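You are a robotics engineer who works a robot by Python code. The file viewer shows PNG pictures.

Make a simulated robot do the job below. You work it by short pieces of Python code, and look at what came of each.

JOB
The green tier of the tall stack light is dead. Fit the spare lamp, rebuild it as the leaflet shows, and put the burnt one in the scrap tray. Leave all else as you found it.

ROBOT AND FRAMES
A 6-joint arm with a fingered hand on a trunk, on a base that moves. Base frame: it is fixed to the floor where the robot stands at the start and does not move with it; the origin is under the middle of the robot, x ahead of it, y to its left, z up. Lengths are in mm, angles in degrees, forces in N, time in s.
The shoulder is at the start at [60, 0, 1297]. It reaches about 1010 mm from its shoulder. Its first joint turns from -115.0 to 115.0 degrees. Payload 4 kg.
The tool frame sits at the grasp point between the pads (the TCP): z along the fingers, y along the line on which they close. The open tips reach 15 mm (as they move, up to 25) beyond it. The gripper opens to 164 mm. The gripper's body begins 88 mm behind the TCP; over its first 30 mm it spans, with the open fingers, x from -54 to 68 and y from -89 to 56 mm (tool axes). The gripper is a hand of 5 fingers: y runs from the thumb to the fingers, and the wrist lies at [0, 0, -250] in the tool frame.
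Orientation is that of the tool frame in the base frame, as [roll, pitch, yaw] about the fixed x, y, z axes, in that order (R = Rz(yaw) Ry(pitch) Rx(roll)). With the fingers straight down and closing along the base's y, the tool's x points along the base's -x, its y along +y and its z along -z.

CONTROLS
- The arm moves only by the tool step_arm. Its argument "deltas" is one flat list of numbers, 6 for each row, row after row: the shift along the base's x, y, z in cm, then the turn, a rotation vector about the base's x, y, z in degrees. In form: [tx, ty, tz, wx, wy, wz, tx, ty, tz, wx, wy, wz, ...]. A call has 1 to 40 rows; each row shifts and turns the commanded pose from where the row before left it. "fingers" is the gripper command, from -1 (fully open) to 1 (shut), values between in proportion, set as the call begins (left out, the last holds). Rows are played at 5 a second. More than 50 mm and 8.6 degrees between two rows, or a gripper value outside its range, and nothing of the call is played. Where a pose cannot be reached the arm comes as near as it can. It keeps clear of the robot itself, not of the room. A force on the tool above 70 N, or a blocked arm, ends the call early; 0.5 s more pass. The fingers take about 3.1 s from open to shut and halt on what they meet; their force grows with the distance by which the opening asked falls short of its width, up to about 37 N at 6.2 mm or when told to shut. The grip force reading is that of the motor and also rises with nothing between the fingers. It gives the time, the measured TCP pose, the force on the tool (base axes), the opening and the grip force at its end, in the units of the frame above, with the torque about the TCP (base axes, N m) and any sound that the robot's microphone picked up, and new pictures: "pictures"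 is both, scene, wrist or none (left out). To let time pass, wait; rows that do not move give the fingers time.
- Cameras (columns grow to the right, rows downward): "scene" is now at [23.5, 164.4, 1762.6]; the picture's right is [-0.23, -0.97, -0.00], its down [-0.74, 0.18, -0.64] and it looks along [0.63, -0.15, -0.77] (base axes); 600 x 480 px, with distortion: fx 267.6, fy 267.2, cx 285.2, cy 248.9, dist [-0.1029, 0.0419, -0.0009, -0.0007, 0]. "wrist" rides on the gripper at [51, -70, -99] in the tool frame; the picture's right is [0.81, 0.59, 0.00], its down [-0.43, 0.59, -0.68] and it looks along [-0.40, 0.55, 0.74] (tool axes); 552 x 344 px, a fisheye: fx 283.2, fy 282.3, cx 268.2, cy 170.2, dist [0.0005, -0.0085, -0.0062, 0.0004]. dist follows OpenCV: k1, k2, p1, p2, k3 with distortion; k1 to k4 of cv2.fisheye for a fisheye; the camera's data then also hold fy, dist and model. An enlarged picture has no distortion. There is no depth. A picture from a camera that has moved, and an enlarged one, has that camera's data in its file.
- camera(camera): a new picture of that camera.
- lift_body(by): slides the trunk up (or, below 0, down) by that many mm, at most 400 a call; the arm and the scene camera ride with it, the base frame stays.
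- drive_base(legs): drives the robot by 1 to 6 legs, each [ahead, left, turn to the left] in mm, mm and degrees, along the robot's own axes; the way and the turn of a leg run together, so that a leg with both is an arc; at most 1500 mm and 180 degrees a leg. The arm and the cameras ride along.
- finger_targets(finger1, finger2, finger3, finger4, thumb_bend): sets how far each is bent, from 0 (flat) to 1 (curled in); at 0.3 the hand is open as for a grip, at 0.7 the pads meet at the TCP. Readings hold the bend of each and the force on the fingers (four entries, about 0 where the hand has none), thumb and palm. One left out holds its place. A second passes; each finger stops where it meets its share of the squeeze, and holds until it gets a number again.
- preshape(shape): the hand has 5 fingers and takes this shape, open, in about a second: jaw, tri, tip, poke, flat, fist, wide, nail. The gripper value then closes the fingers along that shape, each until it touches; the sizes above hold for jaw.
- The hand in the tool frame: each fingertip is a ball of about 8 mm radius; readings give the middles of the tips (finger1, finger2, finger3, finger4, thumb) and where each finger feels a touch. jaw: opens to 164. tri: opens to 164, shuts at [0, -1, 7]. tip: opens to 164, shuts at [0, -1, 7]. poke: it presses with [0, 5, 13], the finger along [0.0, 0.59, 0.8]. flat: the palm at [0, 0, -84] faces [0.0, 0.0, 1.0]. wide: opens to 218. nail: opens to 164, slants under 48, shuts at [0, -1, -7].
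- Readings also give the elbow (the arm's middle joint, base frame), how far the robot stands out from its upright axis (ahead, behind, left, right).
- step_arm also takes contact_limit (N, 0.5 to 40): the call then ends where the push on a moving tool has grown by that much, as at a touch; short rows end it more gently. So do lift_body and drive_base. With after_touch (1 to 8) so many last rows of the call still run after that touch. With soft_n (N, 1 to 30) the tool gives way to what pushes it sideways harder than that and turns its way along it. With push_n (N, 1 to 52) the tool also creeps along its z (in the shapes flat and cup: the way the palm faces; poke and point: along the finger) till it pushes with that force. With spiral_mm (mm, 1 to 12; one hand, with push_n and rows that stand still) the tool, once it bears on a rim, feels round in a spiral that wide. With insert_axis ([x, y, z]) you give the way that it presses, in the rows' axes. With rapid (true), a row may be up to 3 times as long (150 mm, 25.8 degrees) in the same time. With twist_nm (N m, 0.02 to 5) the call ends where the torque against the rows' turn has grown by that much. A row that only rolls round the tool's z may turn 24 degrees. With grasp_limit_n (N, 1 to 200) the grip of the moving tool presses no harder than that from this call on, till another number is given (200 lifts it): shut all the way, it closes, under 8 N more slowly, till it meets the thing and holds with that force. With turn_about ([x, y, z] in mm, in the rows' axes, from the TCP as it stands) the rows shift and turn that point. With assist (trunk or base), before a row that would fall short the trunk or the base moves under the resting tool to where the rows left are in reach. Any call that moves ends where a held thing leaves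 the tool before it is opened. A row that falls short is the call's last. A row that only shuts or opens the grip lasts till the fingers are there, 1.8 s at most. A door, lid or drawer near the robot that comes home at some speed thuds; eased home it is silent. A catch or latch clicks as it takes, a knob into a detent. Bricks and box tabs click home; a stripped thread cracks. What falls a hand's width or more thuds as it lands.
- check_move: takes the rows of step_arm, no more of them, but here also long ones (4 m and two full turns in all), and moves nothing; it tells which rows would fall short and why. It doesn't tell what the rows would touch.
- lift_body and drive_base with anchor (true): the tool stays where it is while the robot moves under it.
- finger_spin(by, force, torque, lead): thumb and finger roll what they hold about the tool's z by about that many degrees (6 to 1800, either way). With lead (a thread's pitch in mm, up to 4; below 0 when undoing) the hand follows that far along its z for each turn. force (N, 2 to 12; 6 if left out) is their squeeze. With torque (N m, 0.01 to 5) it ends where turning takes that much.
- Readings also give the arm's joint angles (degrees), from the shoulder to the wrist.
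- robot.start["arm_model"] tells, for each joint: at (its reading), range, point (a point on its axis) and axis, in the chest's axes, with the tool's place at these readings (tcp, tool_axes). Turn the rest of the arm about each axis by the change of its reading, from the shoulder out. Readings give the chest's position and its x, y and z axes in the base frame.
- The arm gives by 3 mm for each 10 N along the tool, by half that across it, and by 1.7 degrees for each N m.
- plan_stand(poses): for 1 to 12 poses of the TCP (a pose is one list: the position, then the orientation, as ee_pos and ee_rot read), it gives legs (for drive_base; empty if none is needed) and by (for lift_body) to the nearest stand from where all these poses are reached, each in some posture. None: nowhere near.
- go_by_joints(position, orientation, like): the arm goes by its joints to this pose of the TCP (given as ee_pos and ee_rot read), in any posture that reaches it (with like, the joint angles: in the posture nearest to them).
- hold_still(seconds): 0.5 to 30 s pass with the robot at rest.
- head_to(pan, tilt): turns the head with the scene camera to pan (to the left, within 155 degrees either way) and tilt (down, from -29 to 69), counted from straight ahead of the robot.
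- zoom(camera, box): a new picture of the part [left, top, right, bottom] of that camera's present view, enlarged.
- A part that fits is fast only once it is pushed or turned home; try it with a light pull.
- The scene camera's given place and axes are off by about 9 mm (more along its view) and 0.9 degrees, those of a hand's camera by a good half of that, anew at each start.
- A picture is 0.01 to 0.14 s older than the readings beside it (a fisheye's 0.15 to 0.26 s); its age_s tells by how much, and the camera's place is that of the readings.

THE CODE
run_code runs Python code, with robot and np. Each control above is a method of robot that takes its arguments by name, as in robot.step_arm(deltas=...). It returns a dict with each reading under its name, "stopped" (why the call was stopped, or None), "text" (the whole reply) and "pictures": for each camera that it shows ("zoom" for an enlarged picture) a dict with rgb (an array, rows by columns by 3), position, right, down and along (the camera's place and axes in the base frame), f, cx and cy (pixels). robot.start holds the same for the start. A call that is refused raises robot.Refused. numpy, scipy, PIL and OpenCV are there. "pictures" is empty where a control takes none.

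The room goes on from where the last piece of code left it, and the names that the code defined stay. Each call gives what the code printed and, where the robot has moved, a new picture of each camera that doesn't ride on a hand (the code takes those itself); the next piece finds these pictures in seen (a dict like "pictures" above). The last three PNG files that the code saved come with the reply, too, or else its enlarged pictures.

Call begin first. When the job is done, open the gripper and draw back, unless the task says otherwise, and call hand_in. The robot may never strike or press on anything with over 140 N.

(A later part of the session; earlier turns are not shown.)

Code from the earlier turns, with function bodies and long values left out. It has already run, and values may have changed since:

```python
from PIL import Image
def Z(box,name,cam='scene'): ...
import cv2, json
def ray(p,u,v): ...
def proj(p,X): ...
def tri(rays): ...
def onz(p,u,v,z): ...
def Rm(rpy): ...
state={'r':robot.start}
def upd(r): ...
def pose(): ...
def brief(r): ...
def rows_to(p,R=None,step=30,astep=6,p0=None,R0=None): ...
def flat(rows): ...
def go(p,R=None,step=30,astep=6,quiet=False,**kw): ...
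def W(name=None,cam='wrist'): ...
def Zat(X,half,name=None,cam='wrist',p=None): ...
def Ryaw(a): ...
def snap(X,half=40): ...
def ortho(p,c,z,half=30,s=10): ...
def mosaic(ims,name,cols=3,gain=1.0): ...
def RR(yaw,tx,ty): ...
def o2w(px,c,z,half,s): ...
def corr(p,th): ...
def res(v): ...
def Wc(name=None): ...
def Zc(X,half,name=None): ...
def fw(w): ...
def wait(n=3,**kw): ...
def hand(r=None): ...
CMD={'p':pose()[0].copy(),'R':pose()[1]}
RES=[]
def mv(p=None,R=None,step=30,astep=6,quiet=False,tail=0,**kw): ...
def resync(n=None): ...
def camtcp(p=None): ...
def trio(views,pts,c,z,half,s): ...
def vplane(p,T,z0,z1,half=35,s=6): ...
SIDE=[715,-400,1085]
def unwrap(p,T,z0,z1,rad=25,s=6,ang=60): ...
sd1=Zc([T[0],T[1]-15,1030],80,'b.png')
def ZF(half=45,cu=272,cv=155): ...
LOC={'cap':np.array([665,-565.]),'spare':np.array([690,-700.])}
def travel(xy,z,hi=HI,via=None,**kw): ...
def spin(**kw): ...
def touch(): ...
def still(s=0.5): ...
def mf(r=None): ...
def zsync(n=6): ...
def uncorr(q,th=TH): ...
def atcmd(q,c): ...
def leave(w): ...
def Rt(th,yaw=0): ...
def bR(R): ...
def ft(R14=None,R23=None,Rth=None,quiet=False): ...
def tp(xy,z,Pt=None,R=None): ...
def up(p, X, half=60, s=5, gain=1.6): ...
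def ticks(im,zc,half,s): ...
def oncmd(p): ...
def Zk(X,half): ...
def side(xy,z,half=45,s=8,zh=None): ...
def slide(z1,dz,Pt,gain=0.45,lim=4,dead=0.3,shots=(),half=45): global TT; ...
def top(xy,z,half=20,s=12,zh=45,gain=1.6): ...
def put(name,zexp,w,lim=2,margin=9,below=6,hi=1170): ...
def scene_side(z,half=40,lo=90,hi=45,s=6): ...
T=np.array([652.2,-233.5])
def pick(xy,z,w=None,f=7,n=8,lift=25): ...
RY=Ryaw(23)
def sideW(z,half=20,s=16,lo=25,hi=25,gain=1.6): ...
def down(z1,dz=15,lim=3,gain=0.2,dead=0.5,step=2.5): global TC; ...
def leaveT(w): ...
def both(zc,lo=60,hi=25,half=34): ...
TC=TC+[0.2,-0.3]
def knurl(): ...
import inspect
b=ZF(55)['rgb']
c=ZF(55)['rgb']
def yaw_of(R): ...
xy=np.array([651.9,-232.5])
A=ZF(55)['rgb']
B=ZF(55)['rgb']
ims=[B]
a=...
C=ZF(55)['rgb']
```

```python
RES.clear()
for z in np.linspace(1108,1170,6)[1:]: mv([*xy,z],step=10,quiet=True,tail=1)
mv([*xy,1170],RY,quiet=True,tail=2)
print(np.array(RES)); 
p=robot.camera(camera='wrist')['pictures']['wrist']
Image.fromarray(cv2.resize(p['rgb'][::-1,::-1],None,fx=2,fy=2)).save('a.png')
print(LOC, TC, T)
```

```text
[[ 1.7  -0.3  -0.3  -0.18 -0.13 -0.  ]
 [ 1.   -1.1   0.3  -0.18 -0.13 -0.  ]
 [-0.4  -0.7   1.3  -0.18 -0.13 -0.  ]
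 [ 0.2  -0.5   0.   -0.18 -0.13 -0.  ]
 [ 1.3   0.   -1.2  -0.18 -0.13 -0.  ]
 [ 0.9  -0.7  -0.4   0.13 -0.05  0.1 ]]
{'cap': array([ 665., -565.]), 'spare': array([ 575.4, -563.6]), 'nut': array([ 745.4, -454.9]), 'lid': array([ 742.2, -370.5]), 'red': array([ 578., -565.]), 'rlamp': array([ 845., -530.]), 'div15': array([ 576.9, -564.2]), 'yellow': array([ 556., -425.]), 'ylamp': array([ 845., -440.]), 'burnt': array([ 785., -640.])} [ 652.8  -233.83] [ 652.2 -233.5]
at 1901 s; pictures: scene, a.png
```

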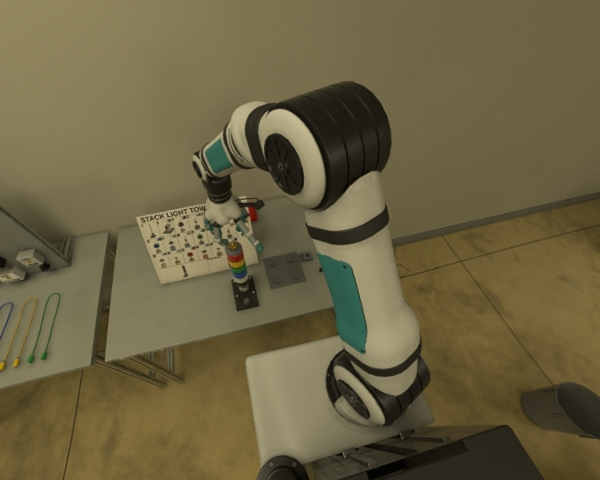

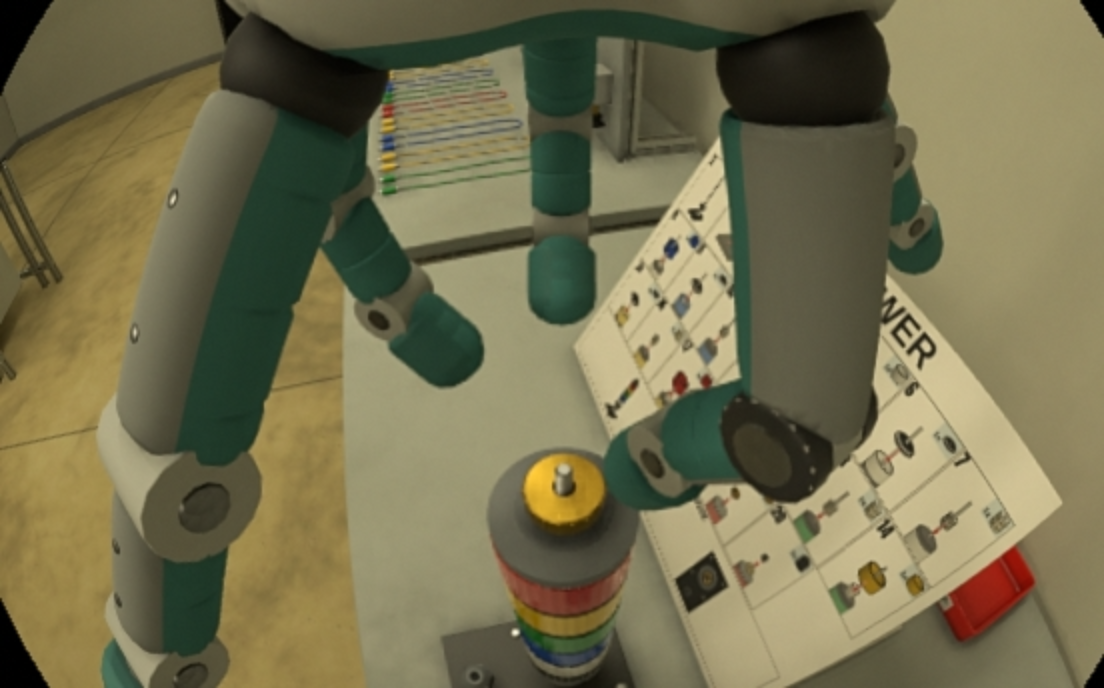

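```python
RES.clear()
cxy=LOC['cap'].copy()
mv([*cxy,1170],quiet=True,tail=1,fingers=fw(40))
for z in (1100,1030,960,900,870,850): mv([*cxy,z],quiet=True,tail=2)
print(np.array(RES)); still(1)
i1=top(cxy,817,20,12); i2=top(cxy,800,20,12)
p=robot.camera(camera='wrist')['pictures']['wrist']
mosaic([i1,i2,p['rgb'][::-1,::-1]],'a.png',3,1.0); hand()
```

```text
[[ 1.6  -0.6   1.    0.13 -0.05  0.1 ]
 [-0.5  -0.2   0.9   0.13 -0.05  0.1 ]
 [-0.2  -0.3   0.    0.13 -0.05  0.1 ]
 [-0.2  -1.   -0.9   0.22 -0.01  0.1 ]
 [ 0.8  -2.1  -0.2   0.13 -0.05  0.1 ]
 [-0.3   0.2  -1.2   0.13 -0.05  0.1 ]
 [-0.1  -1.2  -0.2   0.13 -0.05  0.1 ]]
w 41.2 ff 0.0 [0.1, 0.0, 0.0, 0.0, 0.1, 0.0] tips [[112.1, -35.8, -10.7], [15.5, 23.2, 6.7], [-16.6, 23.4, 6.7], [-108.3, -34.6, -7.1], [-0.7, -27.8, 5.9]]
at 1912 s; pictures: scene, a.png
```

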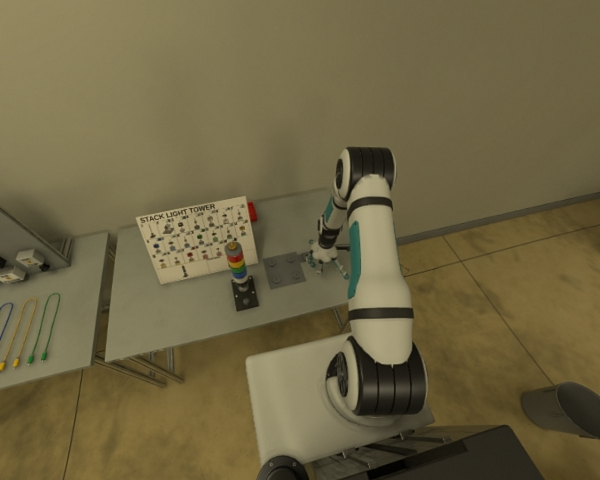

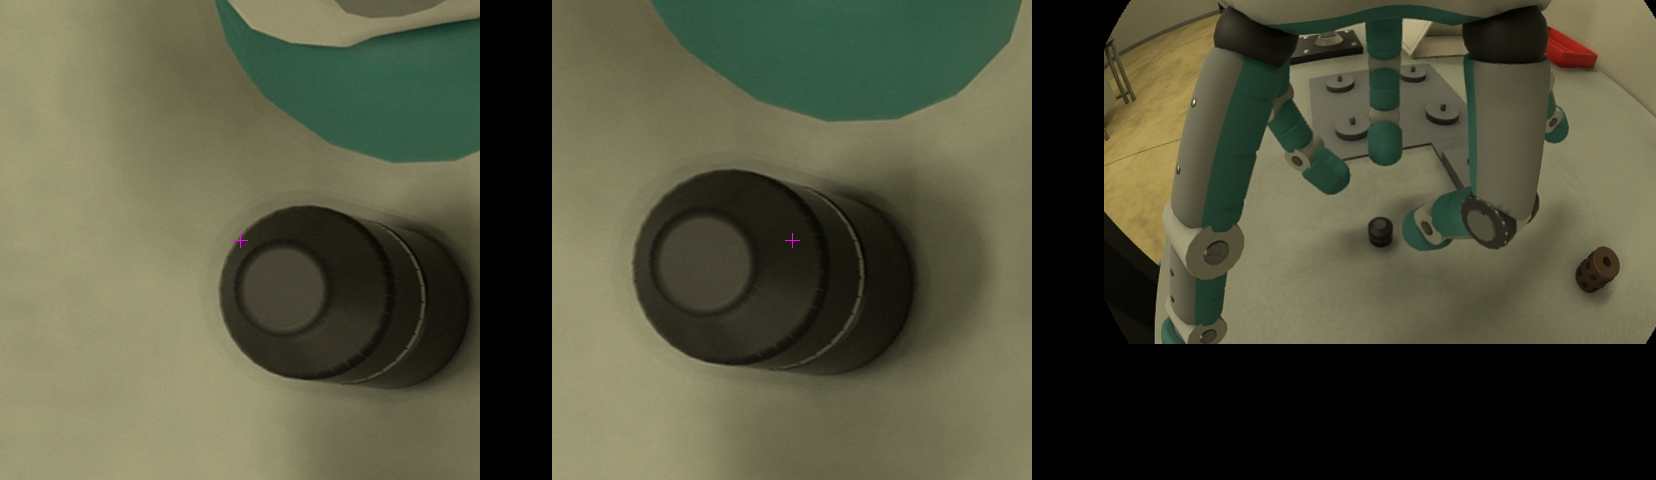

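```python
cxy=np.array([660.9,-567.8])
mv([*cxy,836],step=6,quiet=True,tail=2,fingers=fw(36)); still(1)
i1=top(cxy,817,20,12)
r=mv([*cxy,818],step=2,contact_limit=2,tail=1); still(1); print(mf())
i2=ZF(55)['rgb']
mosaic([i1,np.clip(i2*1.5,0,255).astype(np.uint8)],'a.png',2)
```

```text
cmd [ 660.9 -567.8  818. ] t 1915.9 pos [661.0, -567.6, 819.6] rot [179.9, 0.1, -156.9] F [0.2, -0.1, -0.3] T [-0.01, 0.01, 0.03] w 35.3 ff 0.2 stop None
[-0.09 -0.11 -0.29]
at 1917 s; pictures: scene, a.png
```

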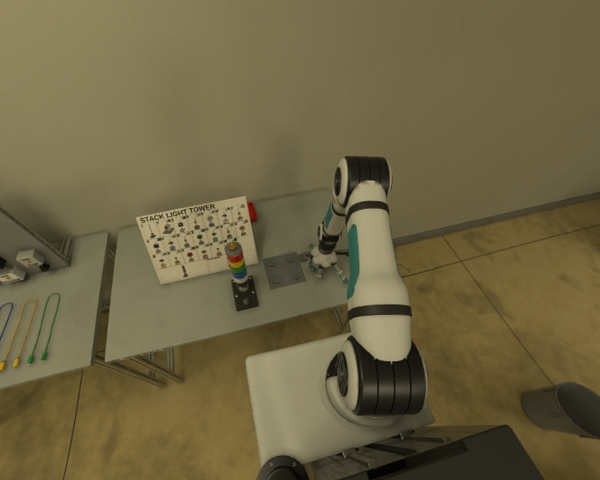

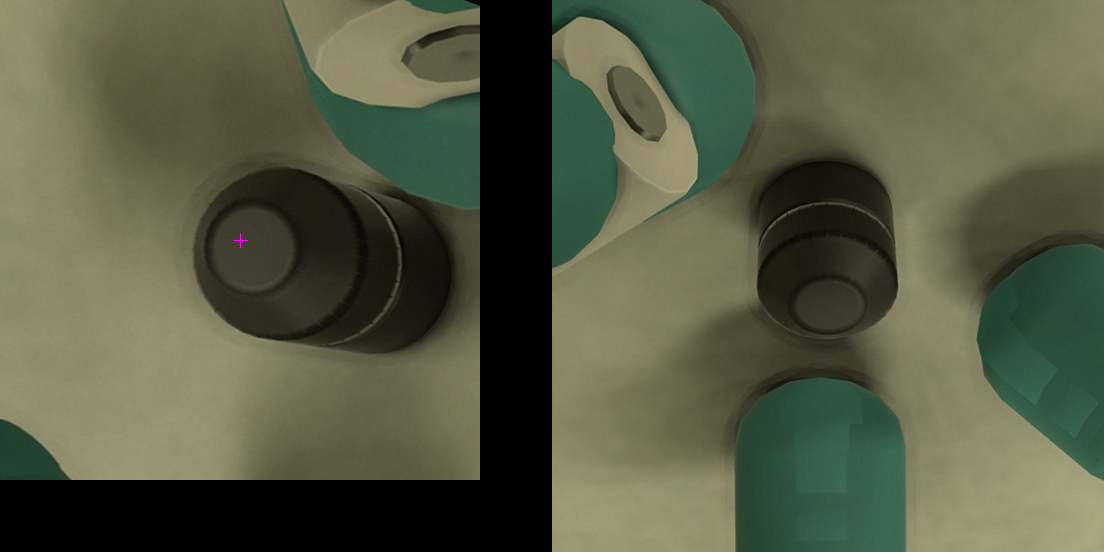

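```python
r=mv([*cxy,817],step=0.5,contact_limit=2,tail=1); still(1); print(mf())
r=wait(8,fingers=1,grasp_limit_n=9); still(1); print(mf()); hand(); touch()
i1=ZF(55)['rgb']
RES.clear()
mv([*cxy,842],step=2.5,quiet=True,tail=1); still(1); print(mf()); hand(); touch()
i2=ZF(55)['rgb']
mosaic([i1,i2],'a.png',2,1.6)
```

```text
cmd [ 660.9 -567.8  817. ] t 1917.7 pos [661.6, -568.5, 816.8] rot [179.9, 0.1, -156.9] F [-0.8, -0.3, 0.3] T [-0.01, -0.03, 0.01] w 35.3 ff 0.1 stop None
[0.16 0.04 0.24]
[0.11 0.05 0.3 ]
w 10.4 ff 8.5 [0.0, 5.6, 5.3, 0.1, 8.6, 0.1] tips [[88.6, -29.0, 4.9], [7.0, 10.1, 7.0], [-7.6, 11.6, 7.0], [-98.7, -32.1, 1.0], [0.4, -13.1, 6.7]]
touch [None, [4.5, 6.4, 6.6], [-5.0, 5.8, 7.7], None, [-0.3, -7.6, 6.6]]
[ 0.09 -0.33 -0.09]
w 10.5 ff 8.9 [0.1, 5.5, 5.0, 0.1, 9.1, 0.0] tips [[88.6, -29.0, 4.9], [8.3, 9.7, 6.4], [-8.3, 10.2, 5.6], [-98.7, -32.1, 1.0], [0.4, -13.1, 6.7]]
touch [None, [4.1, 5.8, 7.4], [-4.9, 6.7, 5.7], None, [1.0, -6.6, 6.4]]
at 1926 s; pictures: scene, a.png
```

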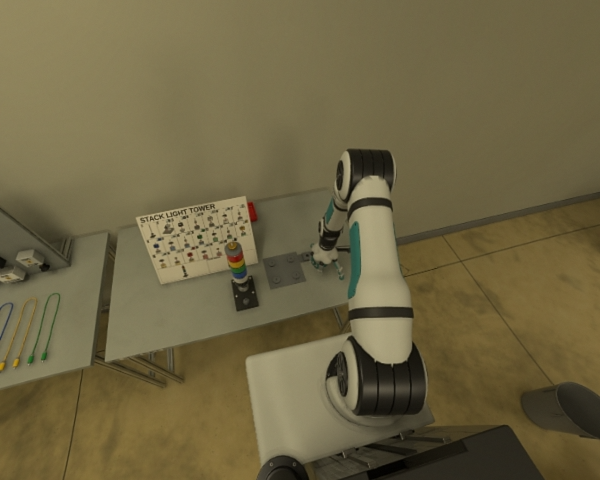

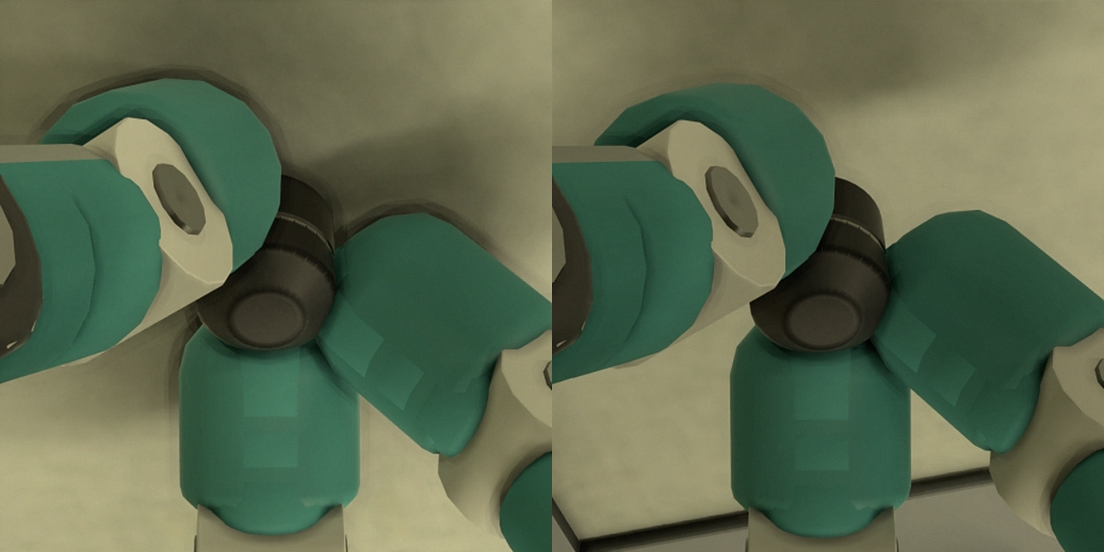

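```python
RES.clear()
for z in (900,970,1040,1110,1170): mv([*cxy,z],quiet=True,tail=1)
xy=np.array([651.8,-232.8])
mv([*xy,1170],quiet=True,tail=2)
for z in (1160,1150,1145,1141): mv([*xy,z],step=5,quiet=True,tail=2)
print(np.array(RES),np.mean(RES,0)); still(1); hand()
i1=ZF(55)['rgb']; i2=sideW(1120,20,14,25,25); i3=scene_side(1120,30,35,35,9)
mosaic([np.clip(i1*1.6,0,255).astype(np.uint8),i2,i3],'a.png',3)
```

```text
[[ 1.    0.8   0.4   0.17 -0.14  0.1 ]
 [-0.5   0.2   0.2   0.17 -0.14  0.1 ]
 [ 1.1   0.5  -1.2   0.13 -0.05  0.1 ]
 [ 0.8   1.2  -0.6   0.13 -0.05  0.1 ]
 [ 1.2   0.3  -0.1   0.13 -0.05  0.1 ]
 [ 1.2  -2.4  -0.7  -0.   -0.    0.2 ]
 [ 1.8  -2.1  -0.9   0.04 -0.09  0.2 ]
 [ 1.2  -1.   -0.3   0.04 -0.09  0.2 ]
 [ 0.8  -0.2  -0.2  -0.   -0.    0.2 ]
 [ 0.6  -1.6   0.1  -0.   -0.    0.2 ]] [ 0.92 -0.43 -0.33  0.08 -0.06  0.15]
w 9.9 ff 9.8 [0.2, 4.9, 5.0, 0.0, 8.4, 0.0] tips [[88.6, -29.0, 4.9], [7.5, 10.1, 6.7], [-8.0, 11.8, 6.9], [-98.7, -32.1, 1.0], [0.4, -13.1, 6.7]]
at 1940 s; pictures: scene, a.png
```

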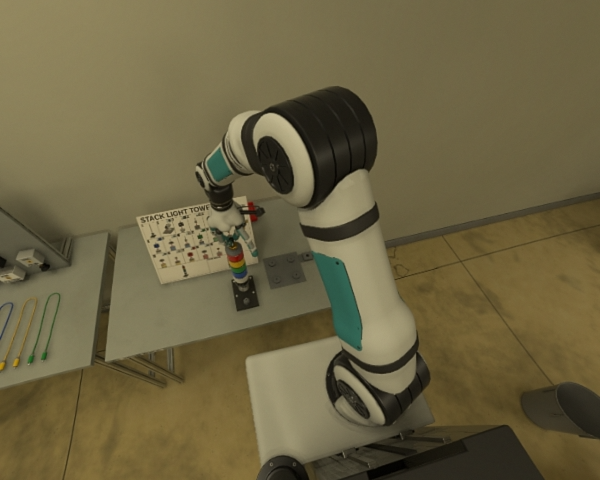

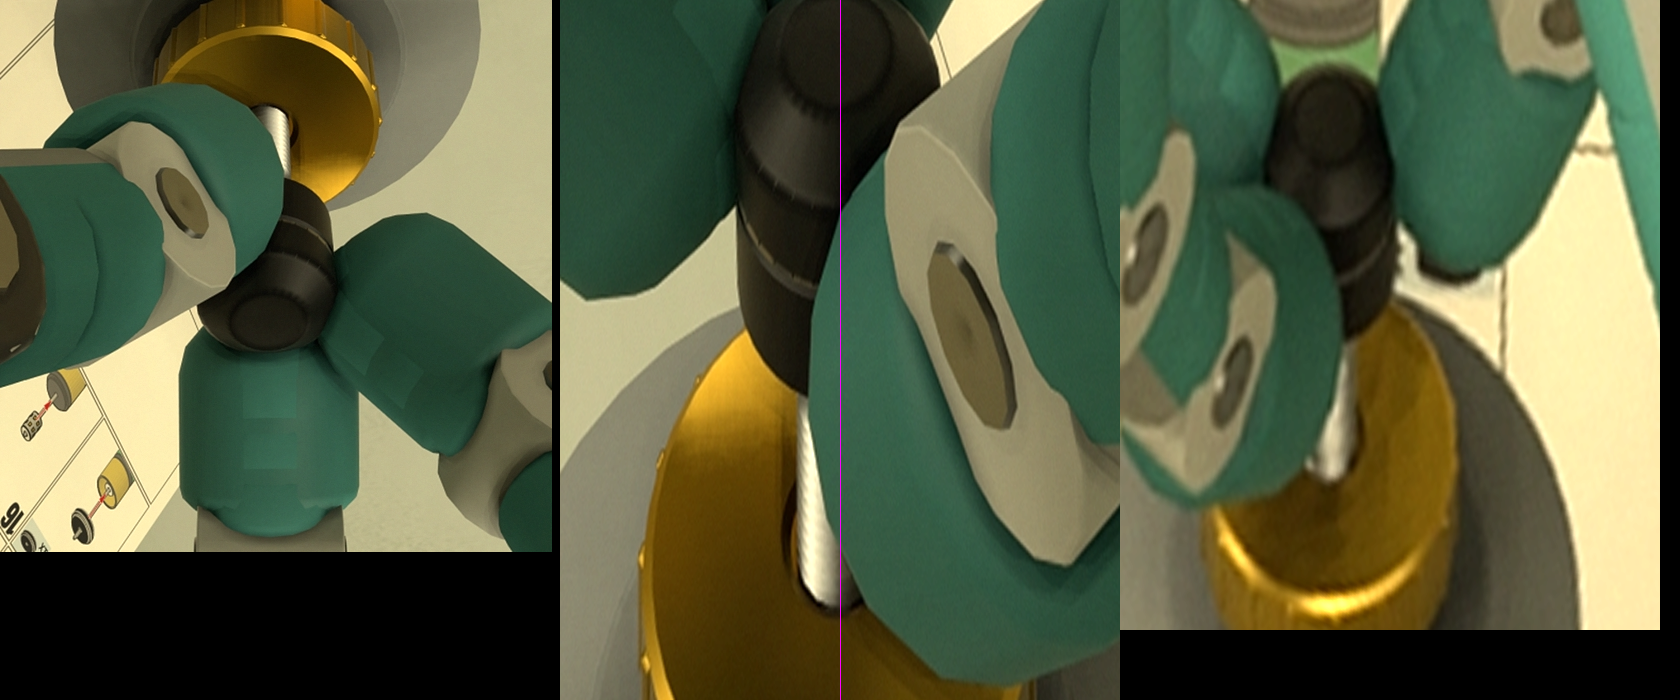

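```python
r=mv([*xy,1135],step=1.5,contact_limit=2,tail=1); still(1); print(mf())
if not r['stopped']:
    r=mv([*xy,1122],step=0.6,contact_limit=2.5); still(1); print(mf(),CMD['p'])
hand()
print([l for l in r['text'].split('\n')][:30])
i1=ZF(55)['rgb']; i2=sideW(1120,20,14,25,25); i3=scene_side(1120,30,35,35,9)
mosaic([np.clip(i1*1.6,0,255).astype(np.uint8),i2,i3],'a.png',3)
```

```text
cmd [ 651.8 -232.8 1135. ] t 1940.9 pos [652.8, -234.0, 1135.2] rot [-180.0, 0.1, -156.8] F [0.0, 0.0, 1.1] T [-0.02, -0.02, -0.02] w 9.9 ff 8.3 stop None
[-0.11 -0.08 -0.15]
!! stopped in row 19: the force on the tool changed by as much as was asked; the commanded pose now lies on the row's line, as far along as the tool got []
cmd [ 651.8 -232.8 1125.7] t 1946.1 pos [652.1, -231.8, 1125.7] rot [-180.0, 0.0, -156.8] F [-0.3, -0.3, 1.5] T [0.0, -0.01, -0.02] w 9.8 ff 9.0 stop stopped in row 19: the force on the tool changed by as much as was asked; the commanded pose now lies on the row's line, as far along as the tool got
[-0.12  0.06  0.75] [ 651.8 -232.8 1125.7]
w 9.7 ff 9.4 [0.0, 5.6, 5.6, 0.0, 9.2, 0.0] tips [[88.6, -29.0, 4.9], [6.7, 9.7, 7.0], [-9.0, 11.1, 6.0], [-98.7, -32.1, 1.0], [0.4, -13.1, 6.7]]
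['time: 1946.1', 'ee_pos: [652.1, -231.8, 1125.7]', 'ee_rot: [-180.0, 0.0, -156.8]', 'wrist_force: [-0.3, -0.3, 1.5]', 'torque: [0.0, -0.01, -0.02]', 'gripper_width: 9.8', 'finger_force: 9.0', 'shape: tip', 'bend: [0.27, 0.67, 0.67, 0.18, 0.67]', 'finger forces: [0.1, 5.6, 5.5, 0.0, 9.0, 0.0]', 'fingertips: [[88.6, -29.0, 4.9], [7.5, 10.1, 6.7], [-8.0, 11.8, 6.9], [-98.7, -32.1, 1.0], [0.4, -13.1, 6.7]]', 'touch: [-, [3.8, 5.8, 7.0], [-3.9, 6.0, 7.1], -, [-0.3, -6.8, 5.7]]', 'joint angles: [-23.6, 30.6, 0.0, 103.4, 0.1, 46.0, -89.6]', 'elbow: [359.7, -364.6, 1629.9]', "joints allow a turn about the tool's z of: [260.0, -80.0]", 'trunk travel left (down, up): [-874.0, 116.0]', 'robot x, y, heading: [101.6, -447.0, -0.1]', 'stands out: [663.0, 332.0, 308.0, 308.0]', 'chest position: [105.3, -446.0, 1345.5]', 'chest axes: [[1.0, 0.0001, -0.0014], [-0.0001, 1.0, -0.0016], [0.0014, 0.0016, 1.0]]', 'head pan, tilt: [-13.0, 55.0]', "stopped in row 19: the force on the tool changed by as much as was asked; the commanded pose now lies on the row's line, as far along as the tool got"]
at 1947 s; pictures: scene, a.png
```

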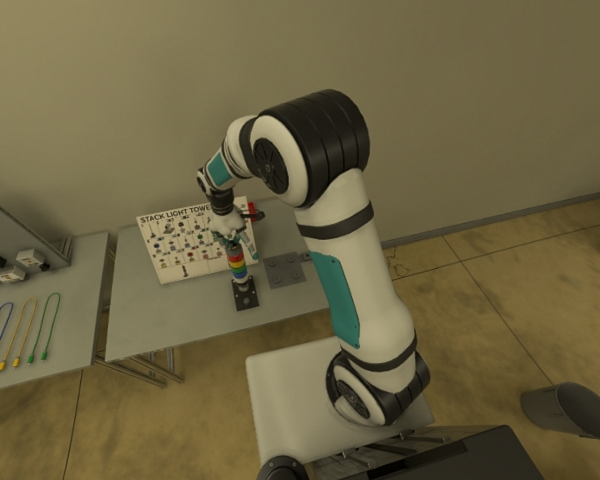

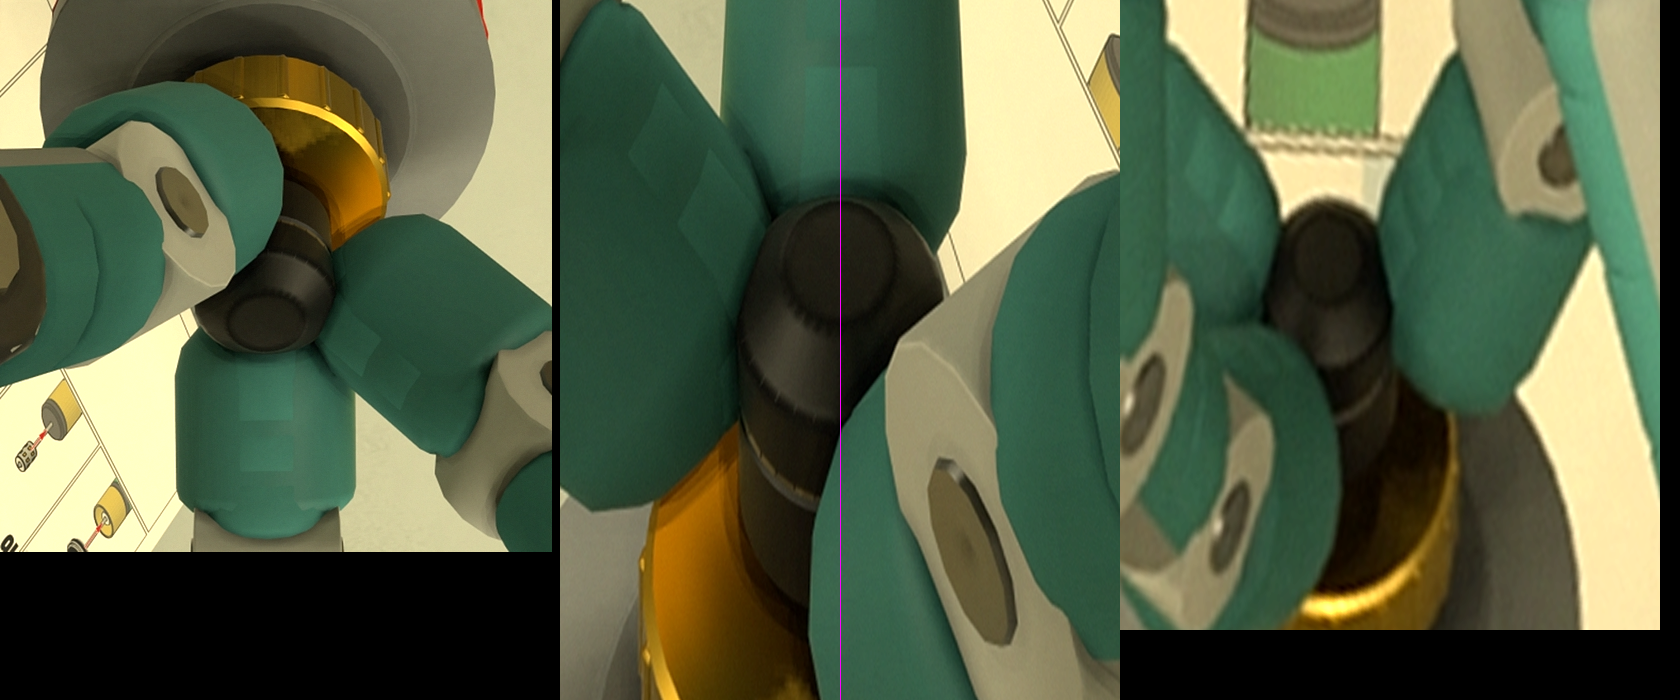

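```python
z=CMD['p'][2]
def extra(r):
    L=r['text'].split('\n'); i=[k for k,l in enumerate(L) if l.startswith('head pan')][0]; return L[i+1:]+[l for l in L[:i] if 'heard' in l or 'sound' in l]
for k in range(12):
    z-=0.5
    r=mv([*xy,z],quiet=True,tail=1); e=extra(r); r2=still(0.6); F=mf()
    print(round(z,1),F,r2['ee_pos'],r2['gripper_width'],e,extra(r2))
    if F[2]>9: break
i1=ZF(55)['rgb']; i2=sideW(1120,20,14,25,25); i3=scene_side(1120,30,35,35,9)
mosaic([np.clip(i1*1.6,0,255).astype(np.uint8),i2,i3],'a.png',3)
```

```text
1125.2 [0.17 0.56 2.62] [651.9, -232.1, 1125.5] 9.3 [] []
1124.7 [0.35 0.79 2.46] [651.9, -232.1, 1125.5] 9.3 [] []
1124.2 [-0.08 -0.24  4.23] [652.1, -231.8, 1125.2] 9.3 [] []
1123.7 [ 0.09 -0.51  4.26] [652.1, -231.8, 1125.2] 9.3 [] []
1123.2 [-0.17 -0.12  4.46] [652.1, -231.8, 1125.2] 9.3 [] []
1122.7 [-0.48  0.77  6.88] [652.3, -232.9, 1125.0] 9.4 [] []
1122.2 [-0.64 -0.18  7.06] [652.5, -232.5, 1124.9] 9.4 [] []
1121.7 [-0.99  0.66  6.7 ] [652.5, -232.6, 1124.9] 9.4 [] []
1121.2 [-0.62  0.45  7.22] [652.5, -232.6, 1124.9] 9.4 [] []
SOUND heard: snap
1120.7 [-1.28  1.32  8.91] [652.8, -233.5, 1125.0] 9.4 ['heard: snap'] []
1120.2 [-1.33  0.59  9.33] [652.8, -233.5, 1125.0] 9.4 [] []
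at 1959 s; pictures: scene, a.png
```

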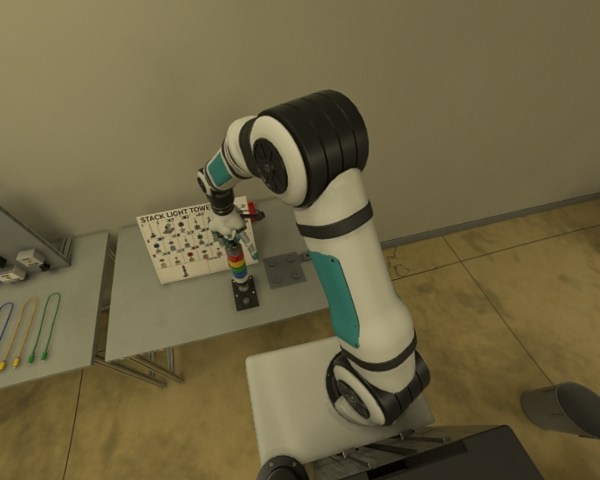

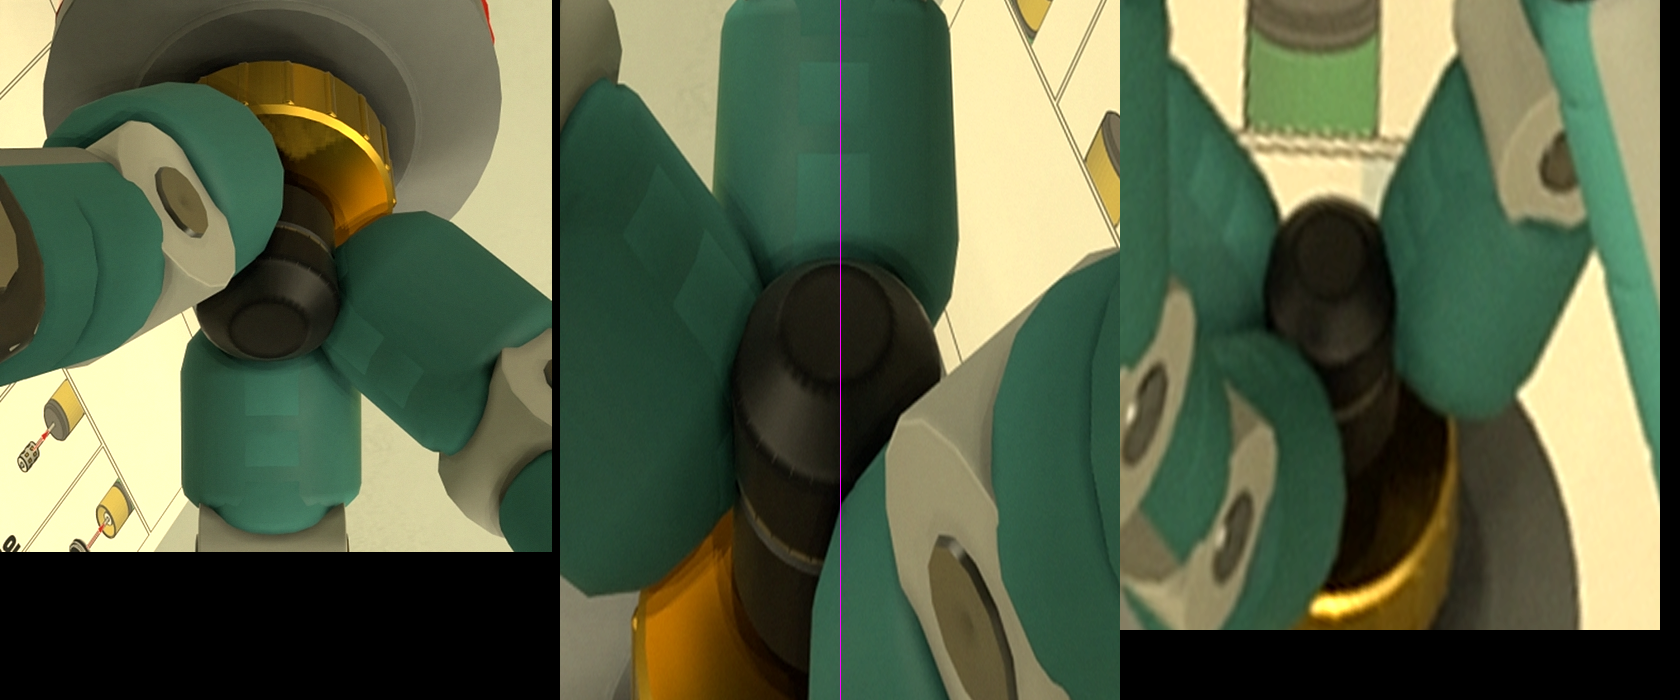

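```python
z=CMD['p'][2]
for k in range(16):
    z+=0.5
    r=mv([*xy,z],quiet=True,tail=1); e=extra(r); r2=still(0.6); F=mf()
    print(round(z,1),F,r2['ee_pos'],r2['gripper_width'],e,extra(r2))
    if F[2]<-1.4: break
```

```text
1120.7 [-1.35  0.75  9.07] [652.8, -233.5, 1124.9] 9.7 [] []
1121.2 [-1.22  1.35  8.93] [652.8, -233.5, 1124.9] 9.7 [] []
1121.7 [-1.27  1.23  7.35] [652.7, -233.5, 1125.1] 9.7 [] []
1122.2 [-0.65  1.28  7.64] [652.7, -233.5, 1125.1] 9.7 [] []
1122.7 [-0.59  0.99  6.13] [652.6, -233.6, 1125.5] 9.6 [] []
1123.2 [-1.18 -0.28  5.  ] [652.4, -233.4, 1125.2] 9.6 [] []
1123.7 [-0.72 -0.88  4.98] [652.4, -233.4, 1125.2] 9.7 [] []
1124.2 [-0.33  0.94  3.05] [652.3, -233.5, 1125.4] 10.0 [] []
1124.7 [-0.06  0.99  3.58] [652.3, -233.5, 1125.4] 10.0 [] []
1125.2 [-0.03  1.68  1.84] [651.5, -233.4, 1125.2] 10.0 [] []
1125.7 [-0.23  1.35  1.25] [651.3, -233.9, 1125.4] 10.9 [] []
1126.2 [-0.08  0.61  0.61] [651.3, -233.8, 1125.4] 11.1 [] []
1126.7 [-0.18 -0.77 -1.52] [651.3, -233.6, 1125.8] 11.1 [] []
at 1974 s; pictures: scene
```

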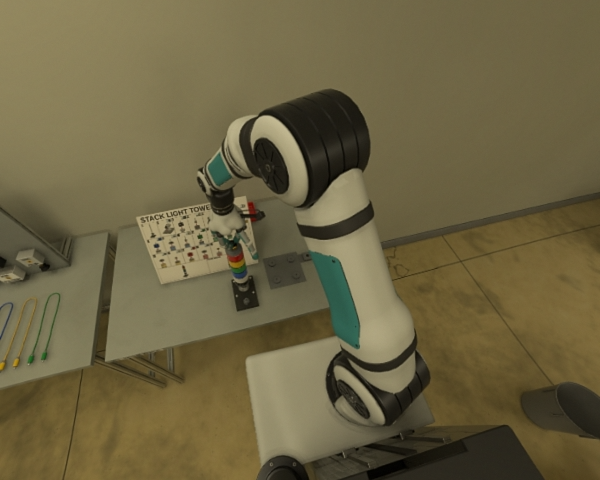

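```python
r=mv([*xy,1125.7],quiet=True,tail=1); still(0.6); print(mf())
im=leaveT(40)
still(1)
i1=ZF(80)['rgb']; i3=scene_side(1050,45,130,90,4)
mosaic([np.clip(im*1.6,0,255).astype(np.uint8),np.clip(i1*1.6,0,255).astype(np.uint8),i3],'a.png',3)
print(SIDE if not isinstance(SIDE,dict) else SIDE.keys()); print(type(sd1), sd1.keys() if isinstance(sd1,dict) else None)
```

```text
[-2.02 -0.62  1.2 ]
zsync [ 0.24 -0.98  0.16 -0.02  0.04  0.1 ]
[715, -400, 1085]
<class 'dict'> dict_keys(['position', 'right', 'down', 'along', 'f', 'cx', 'cy', 'age_s', 'rgb'])
at 1982 s; pictures: scene, a.png
```

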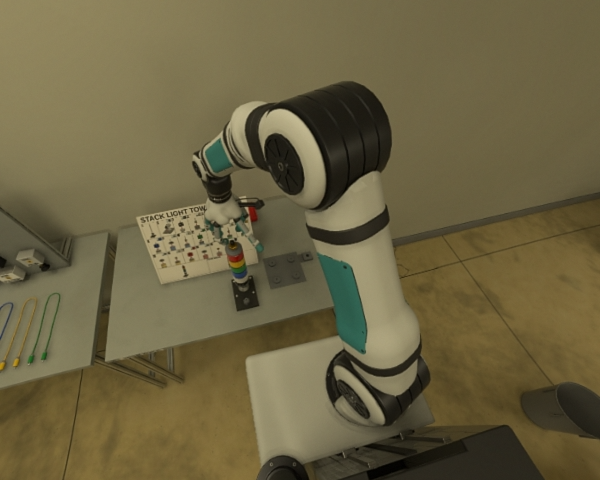

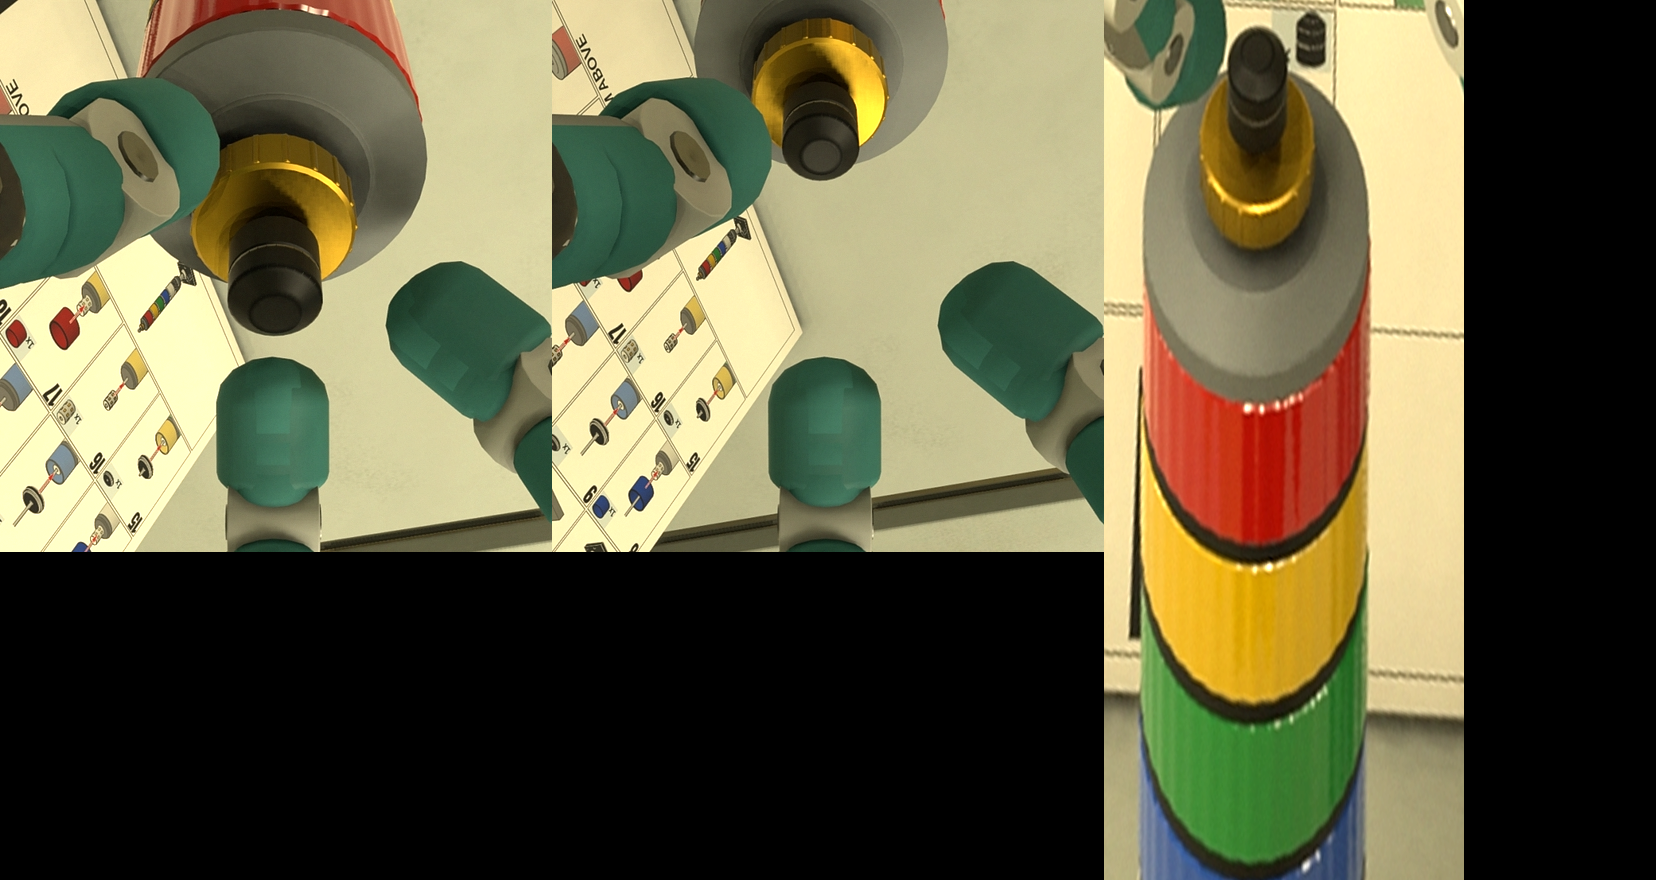

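```python
mv([*xy,1190],quiet=True)
mv([SIDE[0],SIDE[1],1190],Ryaw(36),quiet=True,tail=1)
r=upd(robot.preshape(shape='jaw')); 
mv(SIDE,quiet=True,tail=2); still(1)
s2=Zc([652.3,-248.5,1030],80)
mosaic([sd1['rgb'][::-1,::-1],s2['rgb'][::-1,::-1]],'a.png',2,1.5)
print(sd1['position'],s2['position'])
```

```text
[ 715.56 -496.47 1189.12] [ 714.73 -495.66 1189.23]
at 1988 s; pictures: scene, a.png
```

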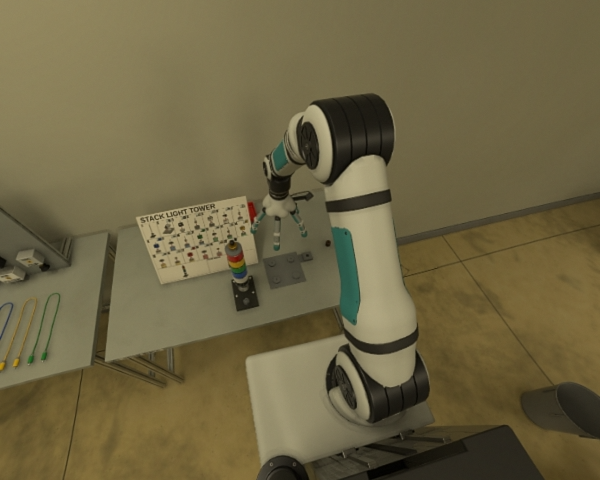

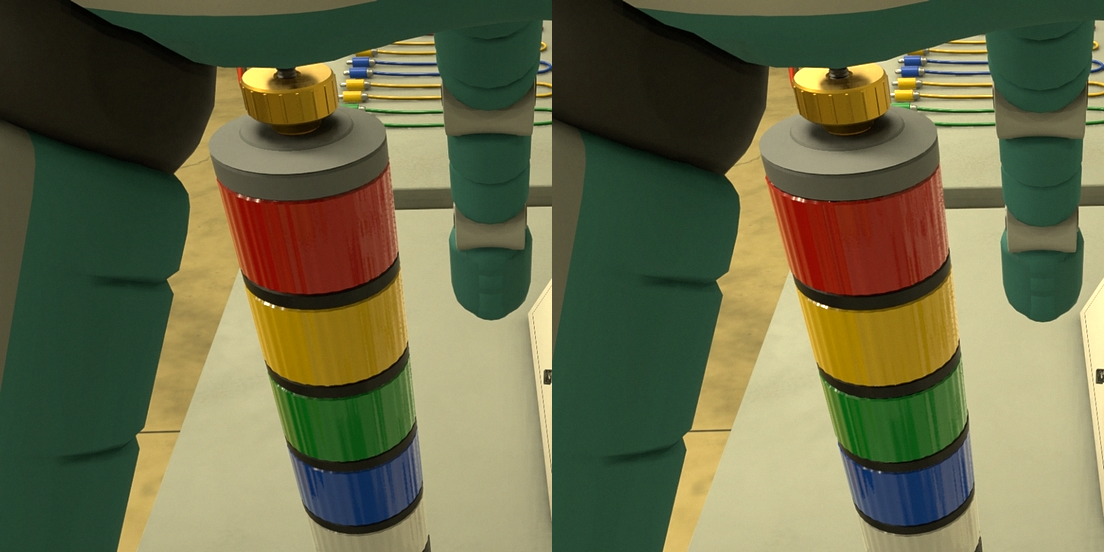

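```python
mv([SIDE[0],SIDE[1],1125],quiet=True,tail=2); still(1)
s3=Zc([652.3,-233.5,1105],30)
bxy=LOC['burnt'].copy()
RES.clear()
mv([*bxy,1125],RY,quiet=True,tail=1,fingers=fw(60))
for z in (1060,990,920,880,860): mv([*bxy,z],quiet=True,tail=2)
print(np.mean(RES,0)); still(1)
i1=top(bxy,824,25,10)
p=robot.camera(camera='wrist')['pictures']['wrist']
mosaic([np.clip(s3['rgb'][::-1,::-1]*1.6,0,255).astype(np.uint8),i1,p['rgb'][::-1,::-1]],'a.png',3); hand()
```

```text
[-0.07 -0.65  0.17  0.18  0.09  0.38]
w 60.0 ff 0.0 [0.0, 0.0, 0.0, 0.0, 0.1, 0.0] tips [[36.1, -12.8, 5.5], [22.2, 31.1, 6.8], [-22.4, 29.3, 6.8], [-36.0, -11.9, 6.4], [-0.3, -37.9, 6.5]]
at 1999 s; pictures: scene, a.png
```

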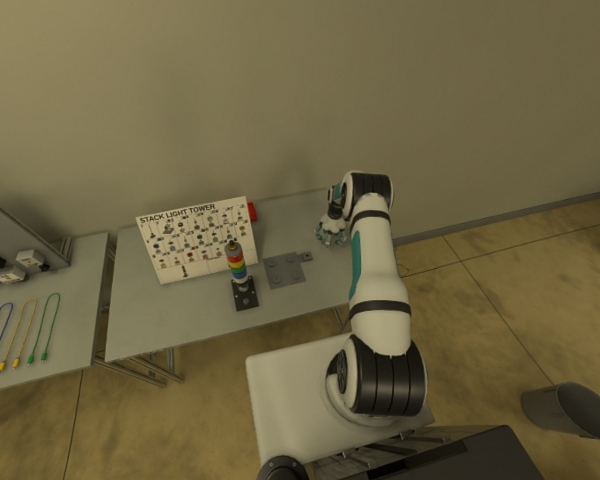

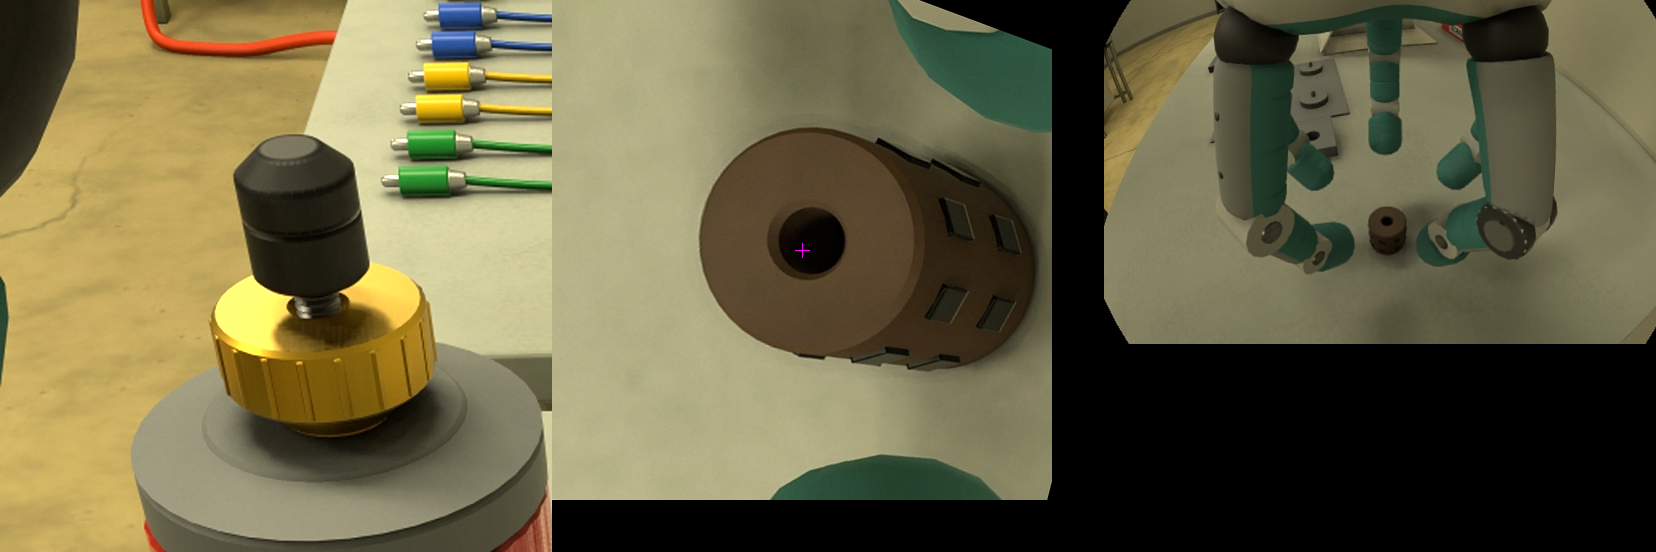

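```python
bxy=np.array([785.8,-640.0])
ok=pick(bxy,821,w=42,f=7,n=8,lift=30)
i=ZF(80)['rgb']
mosaic([i],'a.png',1,1.6)
for cand in [([1048,-278,830],Ryaw(36)),([1030,-290,830],Ryaw(36))]:
    e=cand[1].as_euler('xyz',degrees=True)
    print(robot.plan_stand(poses=[list(cand[0])+list(e),[cand[0][0],cand[0][1],950]+list(e)])['text'])
```

```text
cmd [ 785.8 -640.   821. ] t 2002.5 pos [785.8, -642.0, 821.3] rot [179.8, 0.0, -156.6] F [-0.3, -1.0, -0.4] T [0.0, 0.01, 0.01] w 41.6 ff 0.1 stop None
[0.18 0.17 0.35]
w 15.0 ff 7.6 [5.9, 7.6, 8.0, 5.3, 8.8, 0.0] tips [[15.0, -4.4, 7.5], [9.8, 13.9, 7.4], [-9.8, 13.1, 6.8], [-16.4, -5.2, 5.6], [0.4, -15.7, 7.4]]
touch [[9.8, -2.9, 6.4], [6.6, 9.4, 7.3], [-6.9, 8.4, 6.8], [-11.1, -2.8, 7.0], [0.3, -11.3, 6.5]]
[ 0.05 -0.11 -0.37] [6.4, 7.5, 7.9, 5.3, 8.9, 0.0]
legs: [[375.0, 75.0, 0.0]]
by: 0.0
legs: [[300.0, 75.0, 0.0]]
by: -100.0
at 2010 s; pictures: scene, a.png
```

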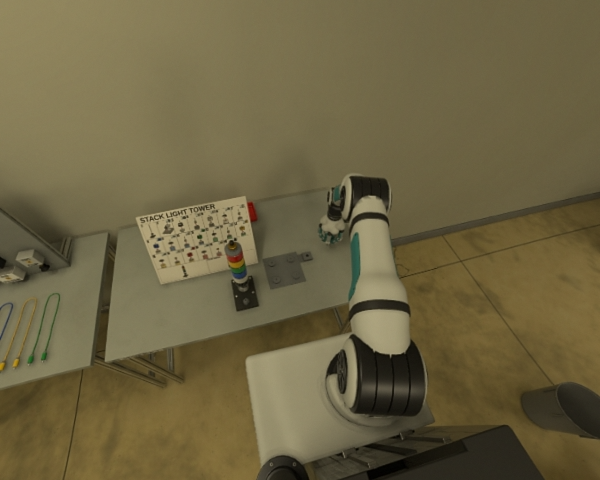

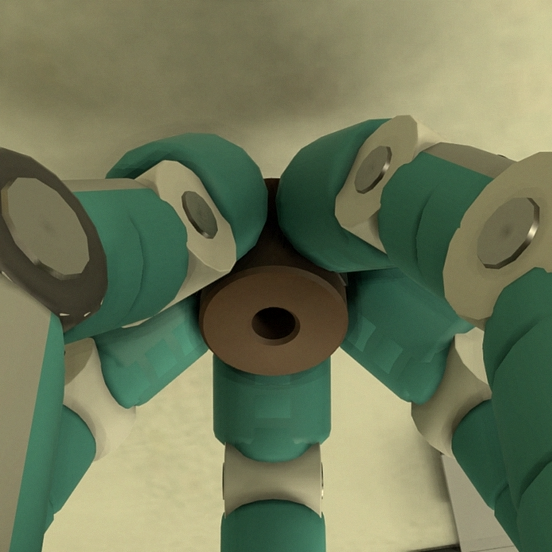

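```python
for z in (900,980,1060,1140): mv([*bxy,z],quiet=True)
mv([700,-640,1140],quiet=True,tail=1)
print(robot.start['arm_model'])
r=robot.head_to(pan=0,tilt=60); p=r['pictures']['scene']
Image.fromarray(cv2.resize(np.clip(p['rgb']*1.4,0,255).astype(np.uint8),None,fx=2,fy=2)).save('a.png')
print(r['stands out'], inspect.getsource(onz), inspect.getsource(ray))
psc=p
```

```text
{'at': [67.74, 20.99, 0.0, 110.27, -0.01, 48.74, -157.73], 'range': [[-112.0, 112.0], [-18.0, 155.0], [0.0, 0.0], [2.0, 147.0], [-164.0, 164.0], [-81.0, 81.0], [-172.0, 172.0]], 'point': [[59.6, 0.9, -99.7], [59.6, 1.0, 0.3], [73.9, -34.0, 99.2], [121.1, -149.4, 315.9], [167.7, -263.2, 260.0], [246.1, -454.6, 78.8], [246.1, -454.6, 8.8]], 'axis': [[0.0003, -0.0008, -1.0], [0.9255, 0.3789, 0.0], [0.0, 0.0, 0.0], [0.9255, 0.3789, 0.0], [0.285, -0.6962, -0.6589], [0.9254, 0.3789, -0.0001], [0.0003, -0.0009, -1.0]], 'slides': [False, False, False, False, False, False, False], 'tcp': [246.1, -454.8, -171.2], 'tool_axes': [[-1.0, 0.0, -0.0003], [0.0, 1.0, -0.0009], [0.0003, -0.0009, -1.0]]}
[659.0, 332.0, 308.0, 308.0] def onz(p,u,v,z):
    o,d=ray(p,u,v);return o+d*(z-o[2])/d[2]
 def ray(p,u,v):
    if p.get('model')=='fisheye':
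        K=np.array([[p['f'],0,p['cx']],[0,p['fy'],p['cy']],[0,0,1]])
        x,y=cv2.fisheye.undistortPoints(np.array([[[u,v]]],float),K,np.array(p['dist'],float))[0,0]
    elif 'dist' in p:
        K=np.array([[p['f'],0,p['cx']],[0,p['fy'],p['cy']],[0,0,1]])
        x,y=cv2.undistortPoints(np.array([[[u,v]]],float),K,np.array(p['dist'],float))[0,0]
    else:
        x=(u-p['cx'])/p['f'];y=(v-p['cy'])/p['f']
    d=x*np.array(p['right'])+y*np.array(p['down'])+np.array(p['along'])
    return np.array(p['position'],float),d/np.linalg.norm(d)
at 2016 s; pictures: scene, a.png
```

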